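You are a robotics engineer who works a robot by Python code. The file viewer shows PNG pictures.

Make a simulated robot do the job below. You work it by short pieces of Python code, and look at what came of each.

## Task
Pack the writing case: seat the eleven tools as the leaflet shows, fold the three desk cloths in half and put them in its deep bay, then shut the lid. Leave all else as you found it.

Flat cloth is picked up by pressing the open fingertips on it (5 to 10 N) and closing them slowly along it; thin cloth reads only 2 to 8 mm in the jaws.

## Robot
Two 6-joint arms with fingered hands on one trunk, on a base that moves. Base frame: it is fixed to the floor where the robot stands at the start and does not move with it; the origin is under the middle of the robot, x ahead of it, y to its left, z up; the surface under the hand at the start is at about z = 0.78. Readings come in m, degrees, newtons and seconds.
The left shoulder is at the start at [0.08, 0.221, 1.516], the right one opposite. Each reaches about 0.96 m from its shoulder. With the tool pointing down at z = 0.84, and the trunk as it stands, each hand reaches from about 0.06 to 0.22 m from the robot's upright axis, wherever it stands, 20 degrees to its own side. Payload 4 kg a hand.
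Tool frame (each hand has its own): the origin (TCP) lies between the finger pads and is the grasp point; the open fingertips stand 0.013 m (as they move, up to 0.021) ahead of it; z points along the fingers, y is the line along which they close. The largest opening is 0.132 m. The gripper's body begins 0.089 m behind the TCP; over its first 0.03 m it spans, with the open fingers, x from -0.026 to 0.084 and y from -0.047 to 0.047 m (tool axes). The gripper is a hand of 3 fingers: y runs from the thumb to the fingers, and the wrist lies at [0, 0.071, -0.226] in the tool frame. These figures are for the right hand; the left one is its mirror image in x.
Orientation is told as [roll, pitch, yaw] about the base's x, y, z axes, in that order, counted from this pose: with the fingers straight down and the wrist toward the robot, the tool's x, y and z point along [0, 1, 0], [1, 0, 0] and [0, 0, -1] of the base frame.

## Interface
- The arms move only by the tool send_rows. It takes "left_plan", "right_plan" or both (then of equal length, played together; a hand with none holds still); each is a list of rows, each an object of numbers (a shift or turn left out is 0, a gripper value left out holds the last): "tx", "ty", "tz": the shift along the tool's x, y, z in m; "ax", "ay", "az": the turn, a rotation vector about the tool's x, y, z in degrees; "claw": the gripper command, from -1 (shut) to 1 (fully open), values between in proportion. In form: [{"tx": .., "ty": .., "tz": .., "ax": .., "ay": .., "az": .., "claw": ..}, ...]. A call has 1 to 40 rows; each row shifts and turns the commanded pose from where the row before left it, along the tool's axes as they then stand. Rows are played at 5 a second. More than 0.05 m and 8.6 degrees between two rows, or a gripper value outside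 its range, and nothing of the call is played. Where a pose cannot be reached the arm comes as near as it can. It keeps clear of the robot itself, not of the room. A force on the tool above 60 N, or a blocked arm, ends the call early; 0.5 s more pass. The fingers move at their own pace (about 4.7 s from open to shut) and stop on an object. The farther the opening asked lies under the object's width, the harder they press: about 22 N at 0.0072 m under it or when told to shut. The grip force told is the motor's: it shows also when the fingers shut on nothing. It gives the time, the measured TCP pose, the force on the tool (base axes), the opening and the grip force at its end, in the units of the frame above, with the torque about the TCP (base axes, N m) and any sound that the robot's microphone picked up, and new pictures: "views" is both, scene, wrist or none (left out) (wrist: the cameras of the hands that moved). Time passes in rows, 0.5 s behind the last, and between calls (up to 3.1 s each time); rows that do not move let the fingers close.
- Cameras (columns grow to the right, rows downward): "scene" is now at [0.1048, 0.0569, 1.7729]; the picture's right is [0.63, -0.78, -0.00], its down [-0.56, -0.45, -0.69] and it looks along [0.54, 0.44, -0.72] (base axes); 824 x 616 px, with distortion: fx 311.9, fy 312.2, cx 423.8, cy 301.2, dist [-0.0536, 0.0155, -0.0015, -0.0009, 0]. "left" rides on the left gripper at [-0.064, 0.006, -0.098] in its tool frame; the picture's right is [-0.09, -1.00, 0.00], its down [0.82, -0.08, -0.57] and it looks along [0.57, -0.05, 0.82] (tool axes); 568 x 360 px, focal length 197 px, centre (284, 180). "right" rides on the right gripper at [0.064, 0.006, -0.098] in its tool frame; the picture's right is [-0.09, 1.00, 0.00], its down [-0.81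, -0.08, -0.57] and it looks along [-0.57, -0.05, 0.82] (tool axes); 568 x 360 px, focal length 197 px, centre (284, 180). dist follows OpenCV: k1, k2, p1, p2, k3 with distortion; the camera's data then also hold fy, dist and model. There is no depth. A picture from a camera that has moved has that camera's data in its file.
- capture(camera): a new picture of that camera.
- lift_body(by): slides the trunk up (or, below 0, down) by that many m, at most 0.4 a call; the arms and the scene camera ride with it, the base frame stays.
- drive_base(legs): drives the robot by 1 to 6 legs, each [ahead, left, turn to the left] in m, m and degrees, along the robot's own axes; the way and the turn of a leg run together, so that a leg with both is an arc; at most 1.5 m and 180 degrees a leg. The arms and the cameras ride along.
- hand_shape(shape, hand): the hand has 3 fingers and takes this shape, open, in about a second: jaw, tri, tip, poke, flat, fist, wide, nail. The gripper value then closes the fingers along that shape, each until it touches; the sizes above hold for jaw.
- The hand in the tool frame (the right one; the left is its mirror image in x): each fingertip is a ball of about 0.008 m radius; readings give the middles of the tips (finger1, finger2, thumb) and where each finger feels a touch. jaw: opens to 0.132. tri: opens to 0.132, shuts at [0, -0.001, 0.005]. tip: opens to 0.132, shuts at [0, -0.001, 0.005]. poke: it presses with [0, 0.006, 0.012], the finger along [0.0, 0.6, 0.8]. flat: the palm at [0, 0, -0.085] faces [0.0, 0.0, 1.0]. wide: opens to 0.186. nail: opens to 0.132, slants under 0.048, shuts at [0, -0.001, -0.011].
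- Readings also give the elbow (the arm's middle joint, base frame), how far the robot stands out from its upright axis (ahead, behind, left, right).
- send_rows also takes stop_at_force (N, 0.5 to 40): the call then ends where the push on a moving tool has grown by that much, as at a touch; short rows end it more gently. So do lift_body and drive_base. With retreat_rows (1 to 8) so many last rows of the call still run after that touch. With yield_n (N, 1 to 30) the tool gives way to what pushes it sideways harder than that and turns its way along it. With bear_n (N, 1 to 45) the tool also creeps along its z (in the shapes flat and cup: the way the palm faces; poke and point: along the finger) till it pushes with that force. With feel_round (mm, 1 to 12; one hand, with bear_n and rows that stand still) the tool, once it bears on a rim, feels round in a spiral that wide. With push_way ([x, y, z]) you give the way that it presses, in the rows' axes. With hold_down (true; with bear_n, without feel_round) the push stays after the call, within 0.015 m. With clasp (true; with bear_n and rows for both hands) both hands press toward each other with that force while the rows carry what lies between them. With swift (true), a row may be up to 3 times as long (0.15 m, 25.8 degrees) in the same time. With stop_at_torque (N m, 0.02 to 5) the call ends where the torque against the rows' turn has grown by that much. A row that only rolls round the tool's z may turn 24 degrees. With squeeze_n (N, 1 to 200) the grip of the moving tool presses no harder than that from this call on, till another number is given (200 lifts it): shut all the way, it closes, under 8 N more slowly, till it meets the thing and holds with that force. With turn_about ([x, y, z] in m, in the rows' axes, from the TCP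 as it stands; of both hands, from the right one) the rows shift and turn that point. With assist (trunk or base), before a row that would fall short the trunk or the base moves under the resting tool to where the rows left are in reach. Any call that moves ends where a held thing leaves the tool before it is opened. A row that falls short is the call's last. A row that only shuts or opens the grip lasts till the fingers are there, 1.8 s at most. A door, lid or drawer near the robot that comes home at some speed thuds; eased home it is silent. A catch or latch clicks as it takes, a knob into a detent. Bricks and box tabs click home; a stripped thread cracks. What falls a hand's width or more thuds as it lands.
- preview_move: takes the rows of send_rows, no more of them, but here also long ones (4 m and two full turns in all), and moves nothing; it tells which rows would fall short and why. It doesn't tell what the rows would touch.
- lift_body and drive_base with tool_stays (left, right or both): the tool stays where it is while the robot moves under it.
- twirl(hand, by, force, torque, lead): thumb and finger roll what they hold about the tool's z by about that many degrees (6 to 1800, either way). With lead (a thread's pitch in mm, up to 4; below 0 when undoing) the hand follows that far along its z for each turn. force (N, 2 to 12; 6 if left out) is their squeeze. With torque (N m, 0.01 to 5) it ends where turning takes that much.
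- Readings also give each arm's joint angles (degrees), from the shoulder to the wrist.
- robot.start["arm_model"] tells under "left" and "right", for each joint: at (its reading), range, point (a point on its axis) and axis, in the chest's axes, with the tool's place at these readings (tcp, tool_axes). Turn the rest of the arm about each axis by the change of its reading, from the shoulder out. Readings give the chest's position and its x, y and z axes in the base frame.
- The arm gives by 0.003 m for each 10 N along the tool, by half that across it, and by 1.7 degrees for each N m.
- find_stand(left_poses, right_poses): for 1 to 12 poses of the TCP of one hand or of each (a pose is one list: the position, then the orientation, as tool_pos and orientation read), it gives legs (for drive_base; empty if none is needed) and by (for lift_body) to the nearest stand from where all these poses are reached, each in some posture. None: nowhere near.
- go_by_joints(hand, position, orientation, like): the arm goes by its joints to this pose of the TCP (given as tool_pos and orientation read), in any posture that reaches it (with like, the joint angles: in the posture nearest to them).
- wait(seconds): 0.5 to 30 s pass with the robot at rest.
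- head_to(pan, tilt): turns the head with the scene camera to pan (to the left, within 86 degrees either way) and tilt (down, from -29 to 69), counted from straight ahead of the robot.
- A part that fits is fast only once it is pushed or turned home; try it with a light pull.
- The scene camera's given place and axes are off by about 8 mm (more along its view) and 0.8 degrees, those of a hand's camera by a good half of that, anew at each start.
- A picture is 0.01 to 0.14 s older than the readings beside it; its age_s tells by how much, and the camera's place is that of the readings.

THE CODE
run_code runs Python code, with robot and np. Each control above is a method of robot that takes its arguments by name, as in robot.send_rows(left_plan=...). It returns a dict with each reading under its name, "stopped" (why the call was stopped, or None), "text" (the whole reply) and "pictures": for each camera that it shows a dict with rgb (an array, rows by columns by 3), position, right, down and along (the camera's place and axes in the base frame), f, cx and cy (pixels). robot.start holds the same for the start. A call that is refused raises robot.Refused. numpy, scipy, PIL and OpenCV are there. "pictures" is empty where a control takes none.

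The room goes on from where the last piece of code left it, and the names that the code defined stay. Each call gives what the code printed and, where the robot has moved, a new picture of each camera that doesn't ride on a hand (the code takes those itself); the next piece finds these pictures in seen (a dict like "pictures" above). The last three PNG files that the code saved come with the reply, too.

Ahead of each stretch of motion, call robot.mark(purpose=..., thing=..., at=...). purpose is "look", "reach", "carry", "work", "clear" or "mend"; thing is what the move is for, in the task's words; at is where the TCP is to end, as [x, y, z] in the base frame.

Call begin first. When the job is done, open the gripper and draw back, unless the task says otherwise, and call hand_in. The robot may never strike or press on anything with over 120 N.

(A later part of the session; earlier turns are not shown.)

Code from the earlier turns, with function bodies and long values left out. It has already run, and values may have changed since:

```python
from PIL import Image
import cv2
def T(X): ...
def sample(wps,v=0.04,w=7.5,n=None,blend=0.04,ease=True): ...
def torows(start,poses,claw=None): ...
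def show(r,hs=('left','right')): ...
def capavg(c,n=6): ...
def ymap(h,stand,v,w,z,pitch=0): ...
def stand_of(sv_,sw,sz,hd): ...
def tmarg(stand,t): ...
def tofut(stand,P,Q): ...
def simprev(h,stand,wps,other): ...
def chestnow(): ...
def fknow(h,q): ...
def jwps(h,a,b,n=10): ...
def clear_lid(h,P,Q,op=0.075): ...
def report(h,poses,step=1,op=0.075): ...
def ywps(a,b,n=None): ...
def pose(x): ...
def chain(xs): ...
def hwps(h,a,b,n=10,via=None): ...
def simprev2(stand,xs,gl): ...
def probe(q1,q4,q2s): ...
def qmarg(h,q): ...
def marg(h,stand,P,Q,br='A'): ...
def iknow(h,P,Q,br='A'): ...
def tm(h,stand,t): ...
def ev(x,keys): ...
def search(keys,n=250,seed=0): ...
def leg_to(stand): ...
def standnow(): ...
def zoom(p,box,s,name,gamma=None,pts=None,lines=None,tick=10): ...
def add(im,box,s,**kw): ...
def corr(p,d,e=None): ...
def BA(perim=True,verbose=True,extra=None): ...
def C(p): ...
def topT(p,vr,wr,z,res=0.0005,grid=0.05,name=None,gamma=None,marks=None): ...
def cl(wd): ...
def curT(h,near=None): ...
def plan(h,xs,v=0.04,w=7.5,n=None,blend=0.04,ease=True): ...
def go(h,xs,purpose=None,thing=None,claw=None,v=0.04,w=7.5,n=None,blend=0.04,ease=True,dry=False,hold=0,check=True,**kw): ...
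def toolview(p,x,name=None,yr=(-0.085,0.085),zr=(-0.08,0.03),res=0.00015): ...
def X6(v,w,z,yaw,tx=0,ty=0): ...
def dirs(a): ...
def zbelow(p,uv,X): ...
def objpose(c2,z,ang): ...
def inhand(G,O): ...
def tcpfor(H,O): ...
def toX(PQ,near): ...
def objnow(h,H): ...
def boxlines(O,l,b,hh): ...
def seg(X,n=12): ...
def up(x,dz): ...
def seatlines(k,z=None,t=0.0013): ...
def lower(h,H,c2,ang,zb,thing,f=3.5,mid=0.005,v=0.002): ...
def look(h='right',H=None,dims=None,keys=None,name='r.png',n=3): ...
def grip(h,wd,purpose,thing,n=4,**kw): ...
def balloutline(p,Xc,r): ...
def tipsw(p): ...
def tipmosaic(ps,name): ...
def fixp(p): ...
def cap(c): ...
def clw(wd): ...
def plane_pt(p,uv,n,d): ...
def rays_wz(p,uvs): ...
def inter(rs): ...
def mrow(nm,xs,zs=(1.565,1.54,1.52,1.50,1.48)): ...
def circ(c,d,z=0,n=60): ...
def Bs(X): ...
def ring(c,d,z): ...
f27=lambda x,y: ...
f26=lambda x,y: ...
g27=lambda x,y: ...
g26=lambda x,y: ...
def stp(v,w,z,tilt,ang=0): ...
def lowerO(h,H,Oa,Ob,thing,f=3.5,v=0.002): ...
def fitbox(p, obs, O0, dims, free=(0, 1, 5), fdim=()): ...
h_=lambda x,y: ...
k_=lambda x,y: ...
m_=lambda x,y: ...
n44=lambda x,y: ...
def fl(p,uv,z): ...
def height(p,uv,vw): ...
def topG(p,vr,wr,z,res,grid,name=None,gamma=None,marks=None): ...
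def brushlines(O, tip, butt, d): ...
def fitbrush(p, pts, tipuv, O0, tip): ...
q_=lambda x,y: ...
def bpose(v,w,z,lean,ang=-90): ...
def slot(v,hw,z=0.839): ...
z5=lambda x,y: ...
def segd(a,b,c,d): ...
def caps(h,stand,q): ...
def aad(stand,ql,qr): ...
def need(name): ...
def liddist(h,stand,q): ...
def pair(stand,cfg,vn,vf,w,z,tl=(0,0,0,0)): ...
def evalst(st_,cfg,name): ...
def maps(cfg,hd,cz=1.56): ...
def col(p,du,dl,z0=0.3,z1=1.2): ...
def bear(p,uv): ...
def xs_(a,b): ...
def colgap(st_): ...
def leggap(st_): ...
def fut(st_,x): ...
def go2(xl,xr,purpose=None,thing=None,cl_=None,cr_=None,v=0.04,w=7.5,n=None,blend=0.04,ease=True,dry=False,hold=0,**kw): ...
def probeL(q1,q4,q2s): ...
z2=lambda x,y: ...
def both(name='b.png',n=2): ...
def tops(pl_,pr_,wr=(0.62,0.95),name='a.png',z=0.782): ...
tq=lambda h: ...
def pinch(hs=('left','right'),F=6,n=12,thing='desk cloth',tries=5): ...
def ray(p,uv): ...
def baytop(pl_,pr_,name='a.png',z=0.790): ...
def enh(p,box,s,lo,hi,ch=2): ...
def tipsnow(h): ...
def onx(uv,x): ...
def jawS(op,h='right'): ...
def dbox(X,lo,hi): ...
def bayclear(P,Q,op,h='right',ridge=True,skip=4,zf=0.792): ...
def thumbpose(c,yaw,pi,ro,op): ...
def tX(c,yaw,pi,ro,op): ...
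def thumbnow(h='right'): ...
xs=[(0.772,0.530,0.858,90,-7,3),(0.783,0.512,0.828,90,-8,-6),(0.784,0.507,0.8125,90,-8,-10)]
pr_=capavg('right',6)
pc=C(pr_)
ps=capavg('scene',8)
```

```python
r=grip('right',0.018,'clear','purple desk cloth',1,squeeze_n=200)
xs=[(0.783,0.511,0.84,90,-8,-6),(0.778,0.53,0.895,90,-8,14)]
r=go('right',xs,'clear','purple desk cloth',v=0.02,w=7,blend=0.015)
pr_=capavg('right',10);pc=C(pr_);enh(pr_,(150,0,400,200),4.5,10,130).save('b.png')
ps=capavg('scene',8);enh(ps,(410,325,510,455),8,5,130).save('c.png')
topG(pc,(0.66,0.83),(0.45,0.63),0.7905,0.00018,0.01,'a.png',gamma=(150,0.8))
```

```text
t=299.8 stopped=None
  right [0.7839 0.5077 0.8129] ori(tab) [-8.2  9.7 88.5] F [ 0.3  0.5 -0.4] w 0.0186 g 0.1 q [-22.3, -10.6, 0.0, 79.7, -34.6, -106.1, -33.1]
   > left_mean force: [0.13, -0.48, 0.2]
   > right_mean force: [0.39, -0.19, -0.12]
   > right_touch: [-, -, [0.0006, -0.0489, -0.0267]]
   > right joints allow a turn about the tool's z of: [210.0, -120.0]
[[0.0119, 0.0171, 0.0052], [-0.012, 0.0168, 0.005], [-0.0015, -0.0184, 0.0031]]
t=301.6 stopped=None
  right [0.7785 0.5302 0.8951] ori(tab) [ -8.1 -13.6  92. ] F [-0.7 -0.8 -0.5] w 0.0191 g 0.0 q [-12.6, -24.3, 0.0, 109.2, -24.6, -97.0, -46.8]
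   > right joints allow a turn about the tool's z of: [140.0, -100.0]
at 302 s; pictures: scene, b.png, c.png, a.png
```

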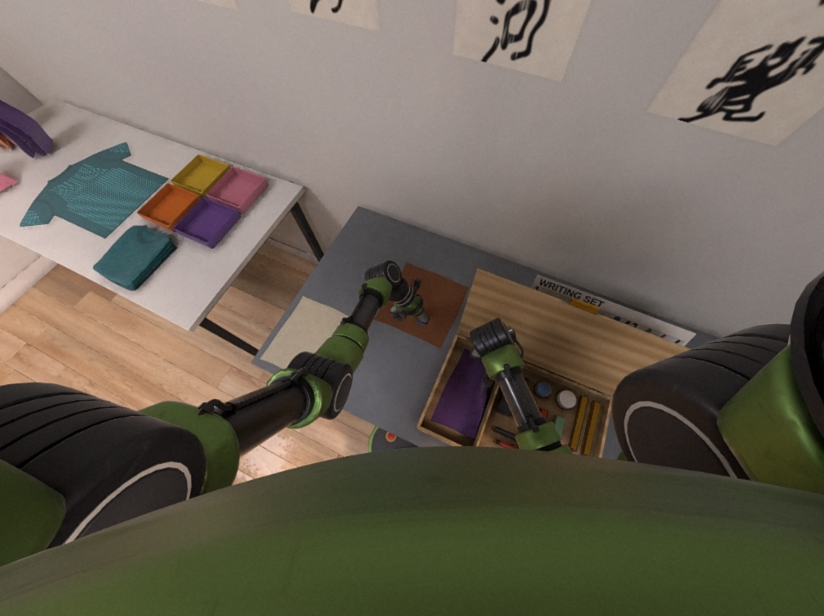

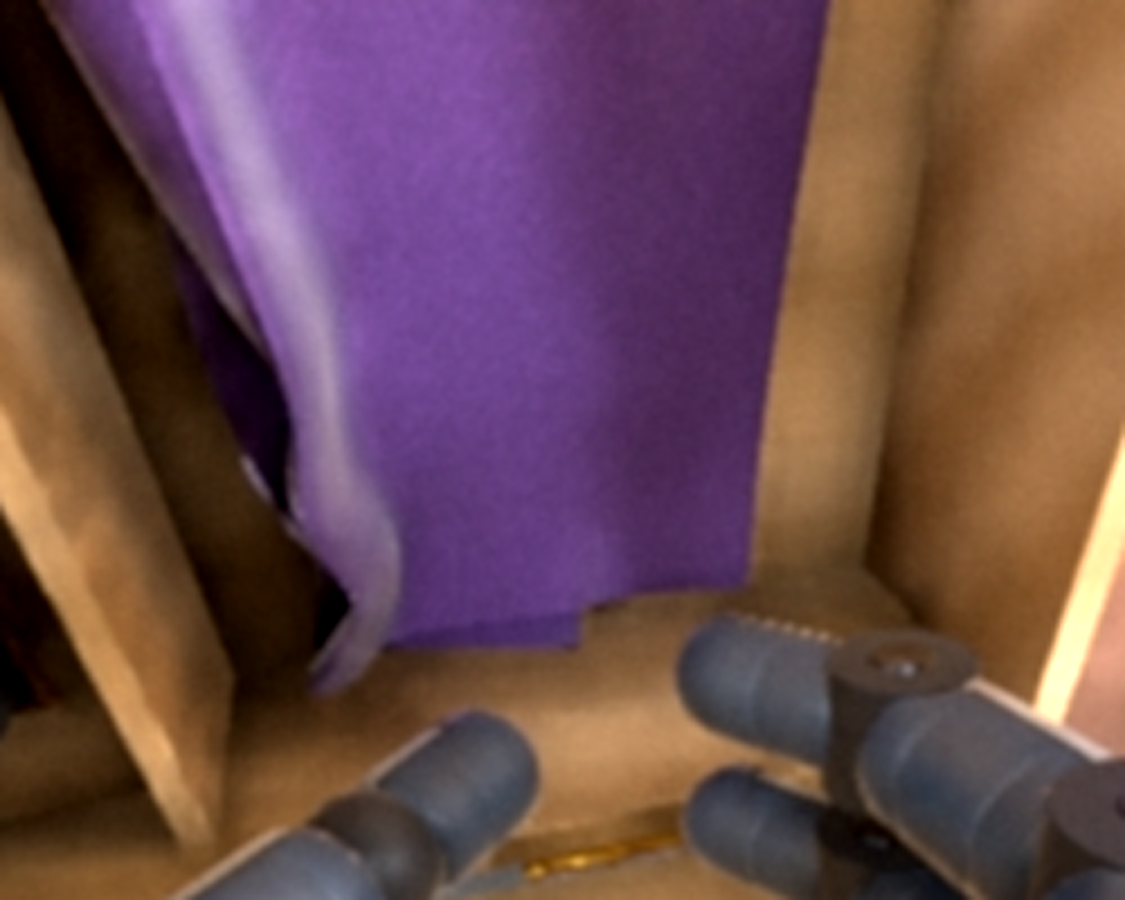

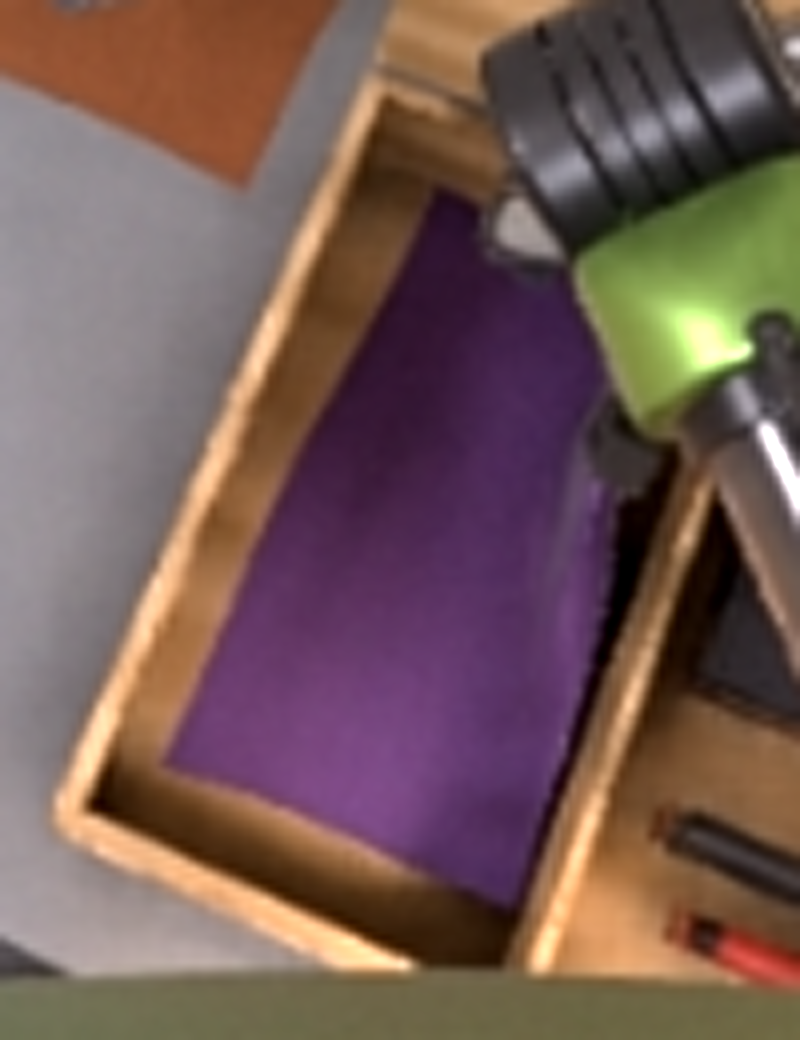

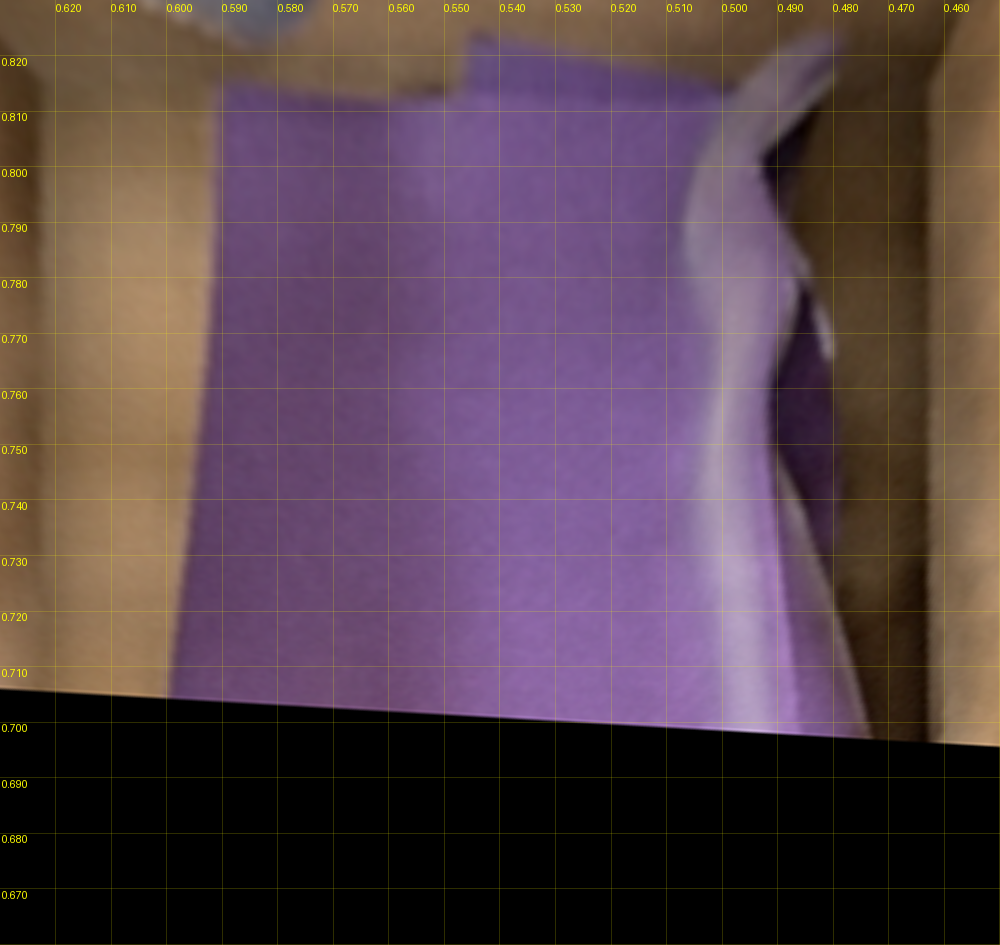

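```python
pr_=capavg('right',40);pc=C(pr_)
def enh2(p,box,s,hi,g):
    a=cv2.resize(p['avg'][box[1]:box[3],box[0]:box[2]],None,fx=s,fy=s,interpolation=cv2.INTER_LANCZOS4)
    return Image.fromarray((255*np.clip(a/hi,0,1)**g).astype('u1'))
enh2(pr_,(170,40,270,170),9,120,0.55).save('a.png')
```

```text
at 302 s; pictures: a.png
```

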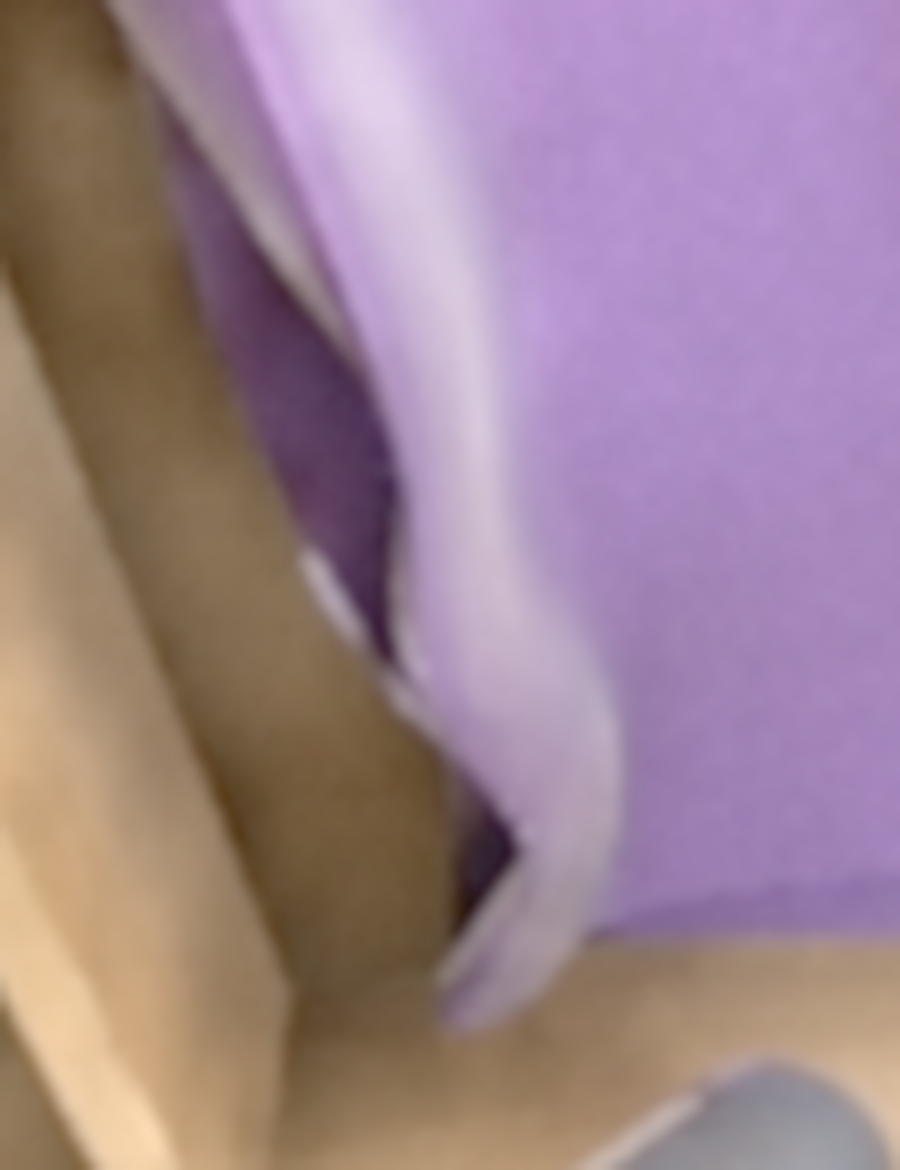

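```python
prB=pc
for x in [(0.783,0.503,0.8175,98,-22,-18),(0.783,0.503,0.8175,98,-15,-15),(0.783,0.506,0.845,98,-22,-12),(0.715,0.585,0.925,100,-10,22),(0.75,0.555,0.885,98,-12,10),(0.775,0.507,0.813,92,-12,-10)]:
    P,Q=pose(x);print(x,{k:float(round(v,4)) for k,v in bayclear(P,Q,0.022,ridge=False,skip=0).items() if k!='front'},round(marg('right',standnow(),P,Q)[0]))
P,Q=pose((0.7839,0.5077,0.8129,90,-8,-10));print('calib',bayclear(P,Q,0.0186,ridge=False)['div'])
r=go('right',[(0.783,0.508,0.845,98,-22,-12)],'mend','purple desk cloth',v=0.015,w=6,claw=cl(0.023))
pr_=capavg('right',20);pc=C(pr_);enh2(pr_,(170,40,370,220),5.5,130,0.6).save('b.png')
topG(pc,(0.70,0.83),(0.45,0.63),0.81,0.00018,0.01,'a.png',gamma=(150,0.7));topG(prB,(0.70,0.83),(0.45,0.63),0.81,0.00018,0.01,'c.png',gamma=(150,0.7))
```

```text
(0.783, 0.503, 0.8175, 98, -22, -18) {'back': 0.0118, 'left': 0.0475, 'div': 0.0029, 'lid': 0.0511, 'floor': 0.0027} 4
(0.783, 0.503, 0.8175, 98, -15, -15) {'back': 0.013, 'left': 0.05, 'div': 0.0013, 'lid': 0.046, 'floor': 0.0048} 7
(0.783, 0.506, 0.845, 98, -22, -12) {'back': 0.0125, 'left': 0.0512, 'div': 0.0113, 'lid': 0.0414, 'floor': 0.0317} 5
(0.715, 0.585, 0.925, 100, -10, 22) {'back': 0.0998, 'left': 0.0556, 'div': 0.1056, 'lid': 0.1125, 'floor': 0.1142} 20
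(0.75, 0.555, 0.885, 98, -12, 10) {'back': 0.0524, 'left': 0.043, 'div': 0.0646, 'lid': 0.0684, 'floor': 0.0779} 16
(0.775, 0.507, 0.813, 92, -12, -10) {'back': 0.0197, 'left': 0.05, 'div': -0.002, 'lid': 0.048, 'floor': 0.0024} 9
calib -0.00044463998683983916
t=303.4 stopped=None
  right [0.7827 0.5083 0.8452] ori(tab) [-21.   13.8  93.1] F [ 0.1 -1.  -0.1] w 0.0232 g 0.1 q [-34.1, -15.2, 0.0, 85.7, -42.4, -109.9, -24.5]
   > right joints allow a turn about the tool's z of: [200.0, -130.0]
at 303 s; pictures: scene, b.png, a.png, c.png
```

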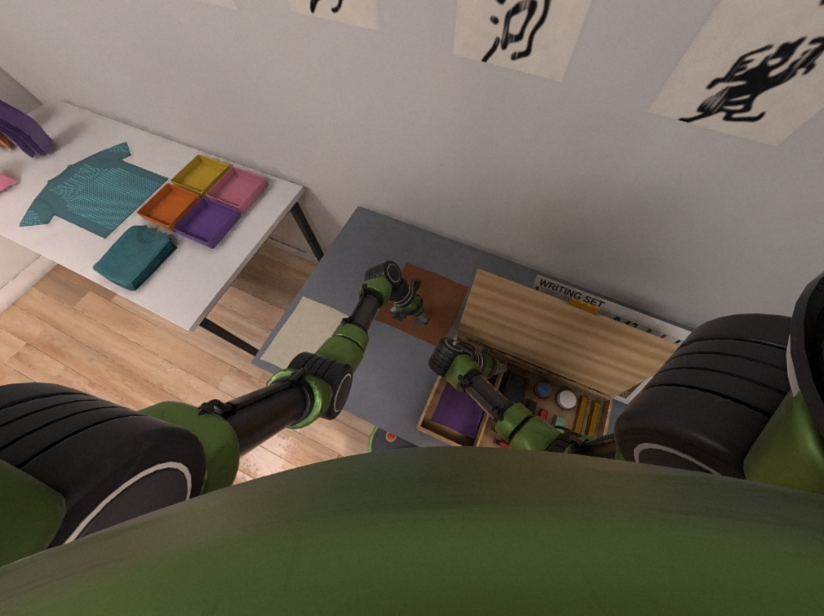

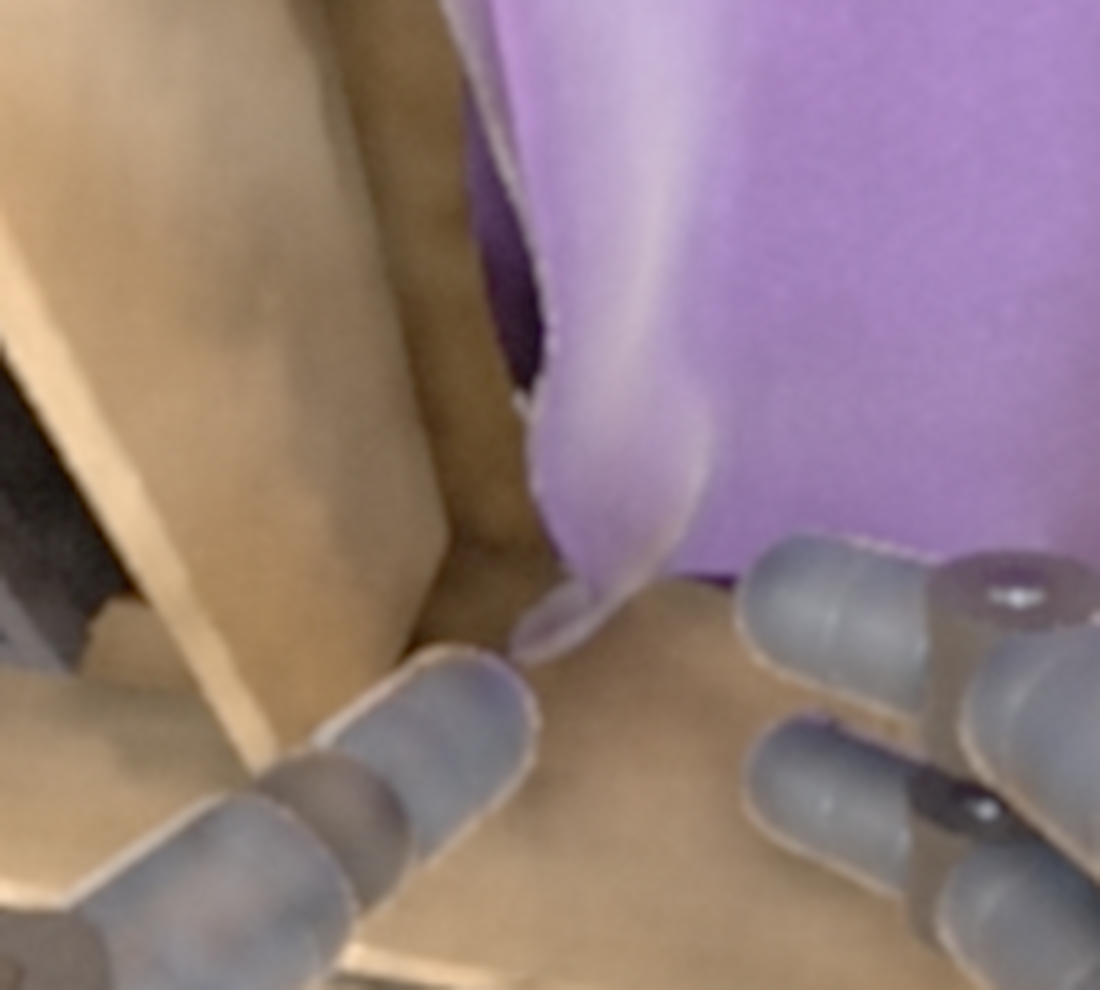

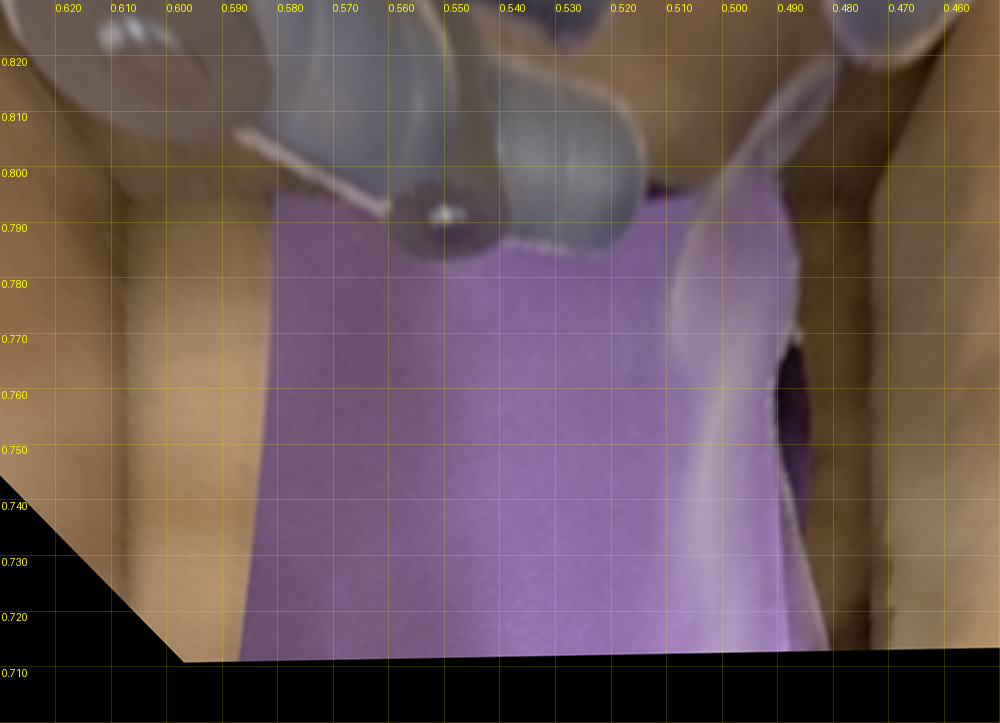

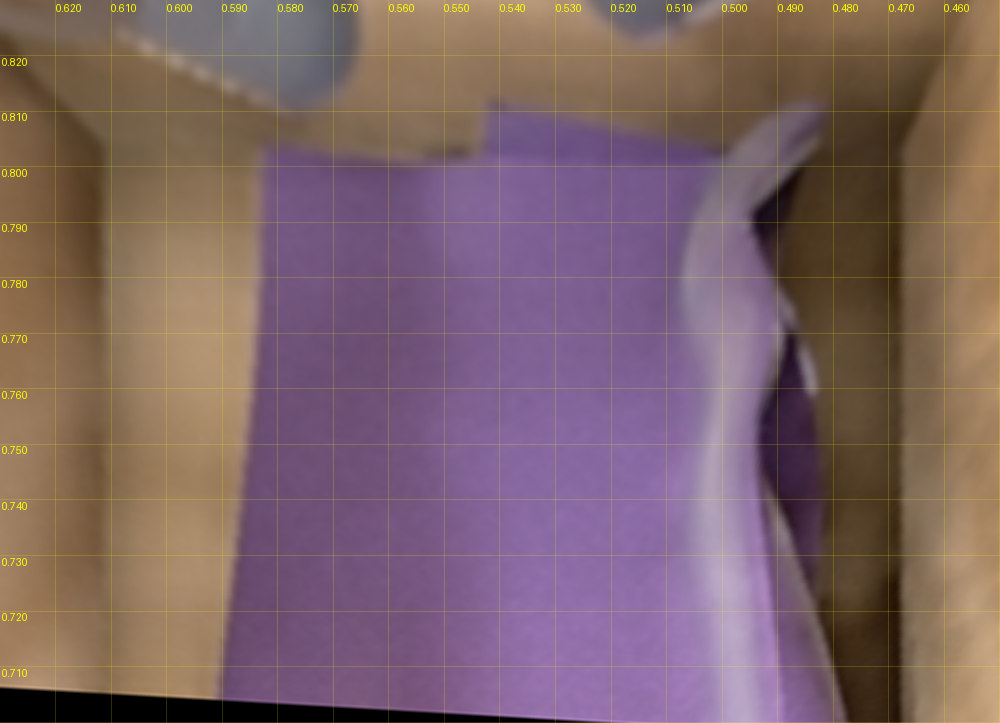

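```python
x=(0.776,0.4995,0.8225,94,-12,-16)
P,Q=pose(x);print({k:float(round(v,4)) for k,v in bayclear(P,Q,0.023,ridge=False,skip=0).items() if k!='front'},round(marg('right',standnow(),P,Q)[0]))
r=go('right',[(0.778,0.501,0.836,95,-15,-15),x],'mend','purple desk cloth',v=0.008,w=4,blend=0.004)
pr_=capavg('right',8);enh2(pr_,(170,40,370,220),5,130,0.6).save('a.png')
r=grip('right',0,'mend','purple desk cloth',2,squeeze_n=5)
pr_=capavg('right',8);enh2(pr_,(170,40,370,220),5,130,0.6).save('b.png')
```

```text
{'back': 0.019, 'left': 0.0532, 'div': -0.0009, 'lid': 0.047, 'floor': 0.01} 4
t=305.1 stopped=None
  right [0.7763 0.5001 0.8228] ori(tab) [-11.4  16.9  90.9] F [0.1 1.5 2. ] w 0.0223 g 0.1 q [-28.5, -10.3, 0.0, 78.0, -38.9, -111.4, -30.3]
   > right_touch: [-, -, [0.0006, -0.0422, -0.0128]]
   > right joints allow a turn about the tool's z of: [20.0, -130.0]
t=306.8 stopped=None
  right [0.7764 0.4993 0.8223] ori(tab) [-11.4  16.8  90.9] F [-0.1 -0.9  0.1] w 0.0 g 5.1 q [-28.4, -10.4, 0.0, 78.1, -38.9, -111.2, -30.3]
   > left_mean force: [0.11, -0.41, 0.19]
   > right_mean force: [0.19, -0.45, 0.24]
   > right joints allow a turn about the tool's z of: [20.0, -130.0]
[[0.012, 0.0062, 0.0053], [-0.0123, 0.0046, 0.0069], [0.0004, -0.0064, 0.0059]]
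at 307 s; pictures: scene, a.png, b.png
```

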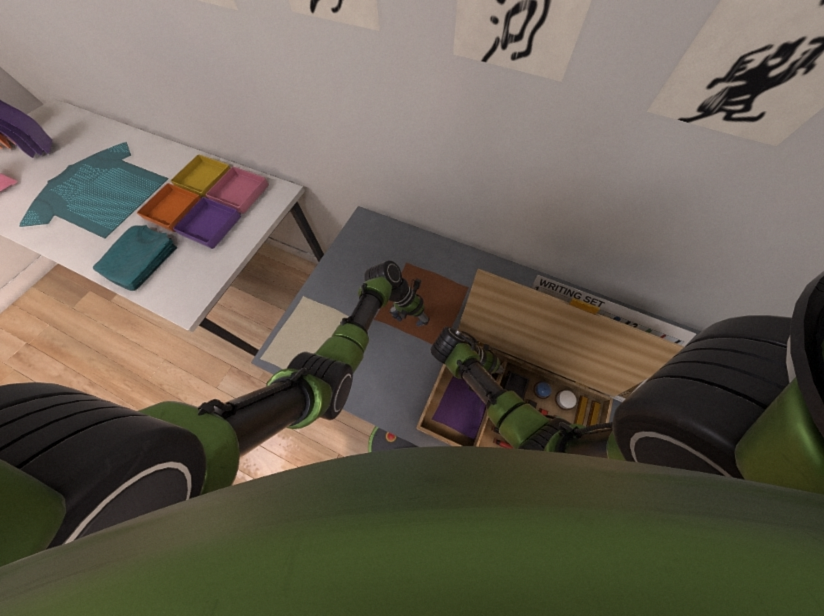

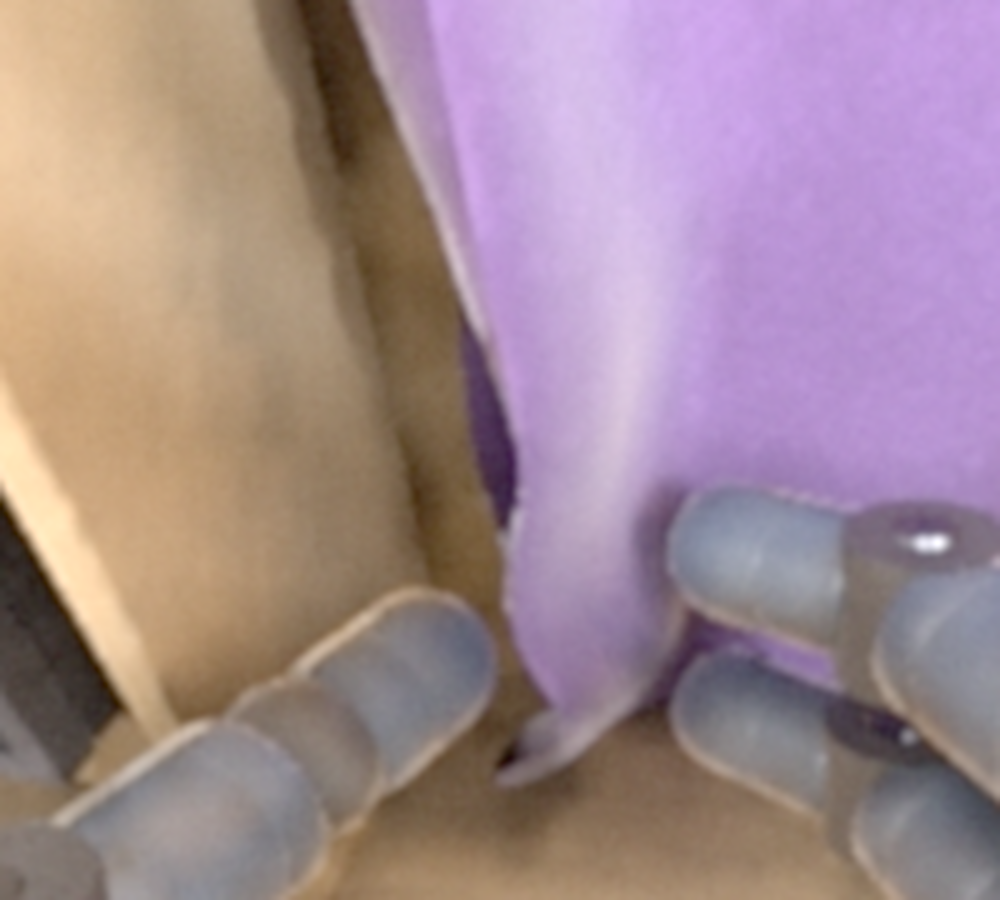

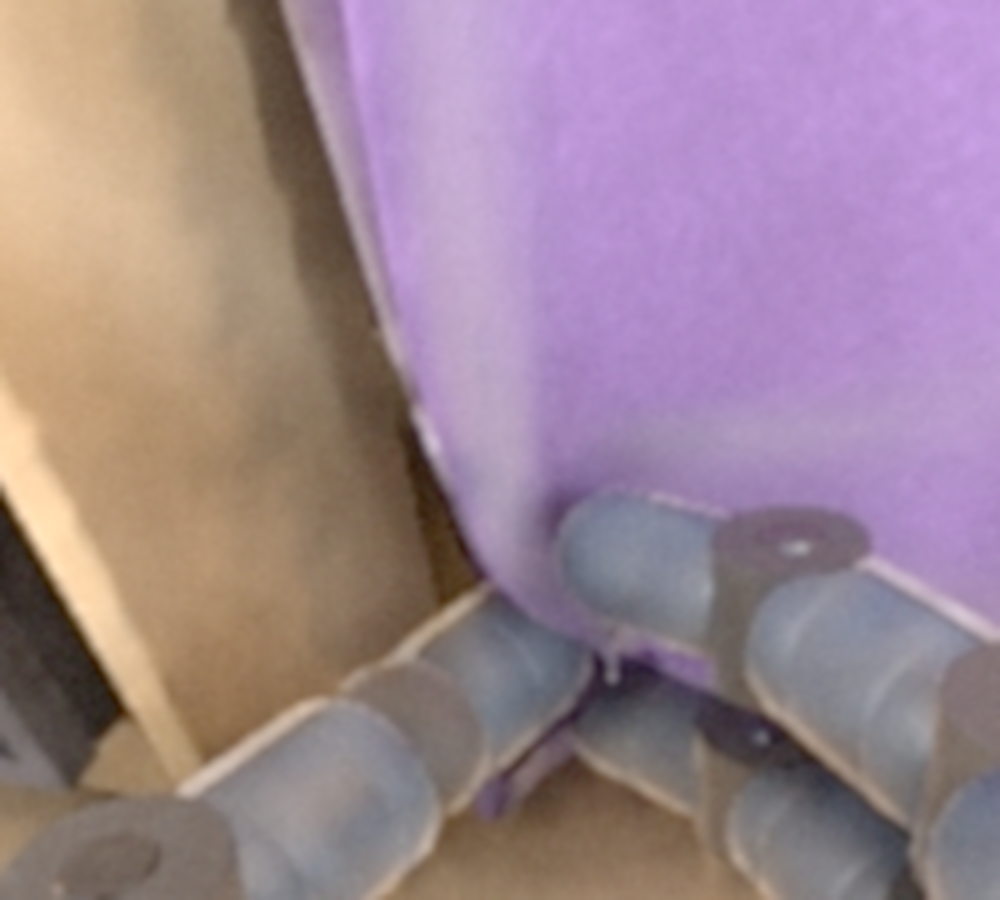

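```python
xs=[(0.768,0.518,0.858,96,-12,-2),(0.715,0.585,0.925,100,-10,22)]
r=go('right',xs,'mend','purple desk cloth',v=0.014,w=6,blend=0.02,claw=-1.)
pr_=capavg('right',8);pc=C(pr_);zoom(pc,(100,0,470,260),3,'b.png',gamma=(150,0.7))
ps=capavg('scene',8);enh(ps,(410,325,510,455),8,5,130).save('c.png')
pl_=capavg('left',8);enh2(pl_,(418,200,568,360),5,200,0.7).save('a.png')
```

```text
t=309.9 stopped=None
  right [0.7155 0.585  0.9252] ori(tab) [-14.1 -19.9 104.2] F [-0.5 -0.8 -0.5] w 0.0 g 5.0 q [-34.7, -30.5, 0.0, 117.2, -21.9, -95.4, -33.5]
   > right joints allow a turn about the tool's z of: [230.0, -110.0]
at 310 s; pictures: scene, b.png, c.png, a.png
```

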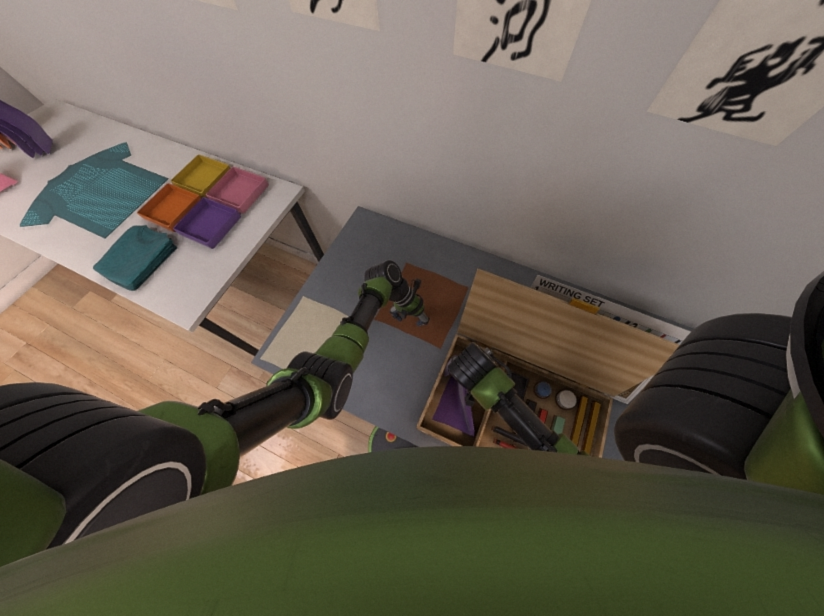

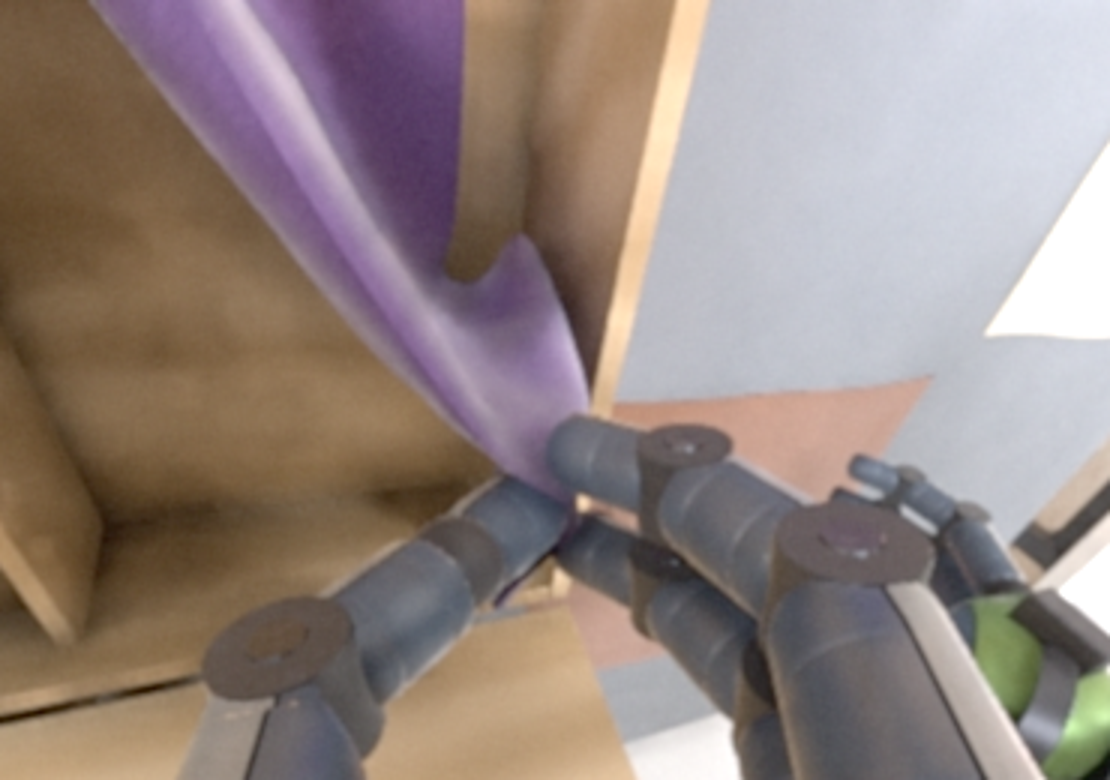

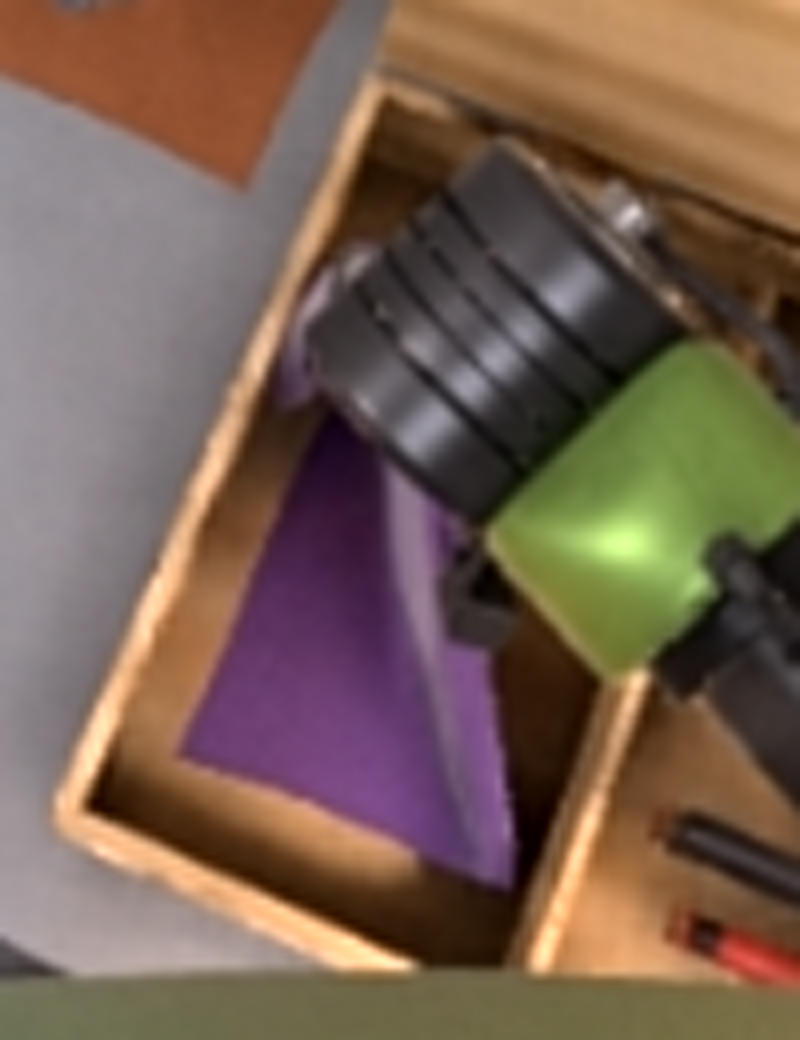

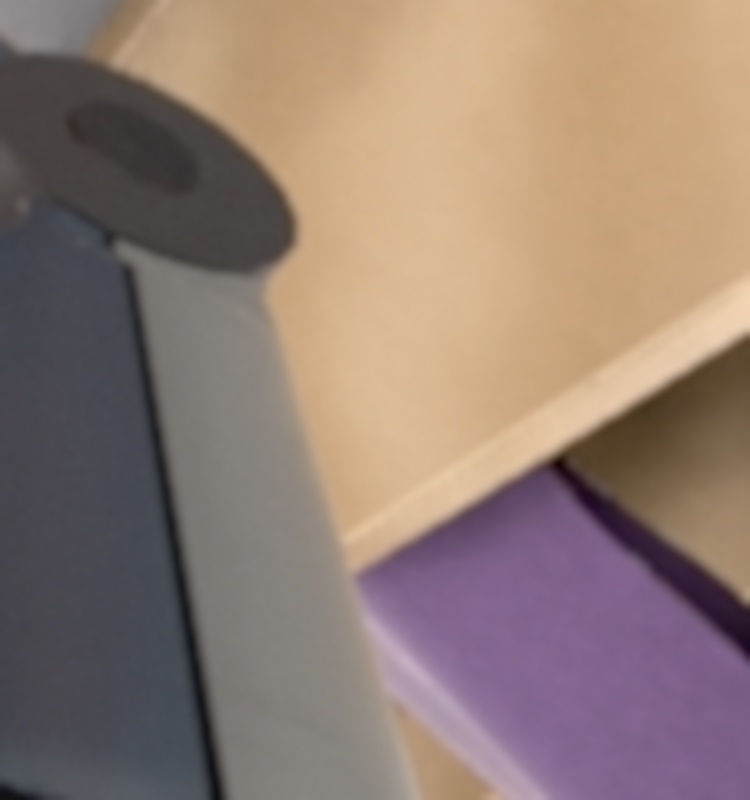

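```python
xs=[(0.735,0.588,0.905,98,-9,18),(0.760,0.562,0.870,95,-8,9),(0.774,0.532,0.836,92,-8,0)]
for P,Q in plan('right',xs,v=0.011,w=5,blend=0.015)[::2]: print(T(P).round(3),{k:float(round(v,4)) for k,v in bayclear(P,Q,0.002,ridge=False).items() if k!='front'},round(marg('right',standnow(),P,Q)[0]))
r=go('right',xs,'mend','purple desk cloth',v=0.011,w=5,blend=0.015,claw=-1.)
pr_=capavg('right',8);pc=C(pr_);zoom(pc,(150,0,520,260),3,'b.png',gamma=(150,0.8))
ps=capavg('scene',8);enh(ps,(410,325,510,455),8,5,130).save('c.png')
topG(pc,(0.66,0.83),(0.45,0.63),0.7905,0.00018,0.01,'a.png',gamma=(150,0.8))
```

```text
[0.719 0.586 0.922] {'back': 0.0967, 'left': 0.0528, 'div': 0.1063, 'lid': 0.1058, 'floor': 0.1174} 20
[0.732 0.587 0.908] {'back': 0.077, 'left': 0.0395, 'div': 0.099, 'lid': 0.089, 'floor': 0.1031} 18
[0.744 0.578 0.892] {'back': 0.0584, 'left': 0.0343, 'div': 0.085, 'lid': 0.0734, 'floor': 0.0872} 16
[0.755 0.567 0.877] {'back': 0.0425, 'left': 0.0367, 'div': 0.0699, 'lid': 0.0605, 'floor': 0.0716} 15
[0.764 0.554 0.861] {'back': 0.0322, 'left': 0.0394, 'div': 0.0539, 'lid': 0.0527, 'floor': 0.0556} 14
[0.77  0.541 0.846] {'back': 0.0255, 'left': 0.04, 'div': 0.0372, 'lid': 0.0469, 'floor': 0.0395} 13
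[0.774 0.532 0.836] {'back': 0.0212, 'left': 0.0408, 'div': 0.0267, 'lid': 0.0432, 'floor': 0.0293} 13
t=313.2 stopped=None
  right [0.7739 0.5311 0.8364] ori(tab) [-8.2  0.5 92.1] F [-0.  -0.6 -0.5] w 0.0 g 4.9 q [-23.3, -15.9, 0.0, 91.1, -30.8, -102.8, -36.1]
   > right joints allow a turn about the tool's z of: [210.0, -110.0]
at 313 s; pictures: scene, b.png, c.png, a.png
```

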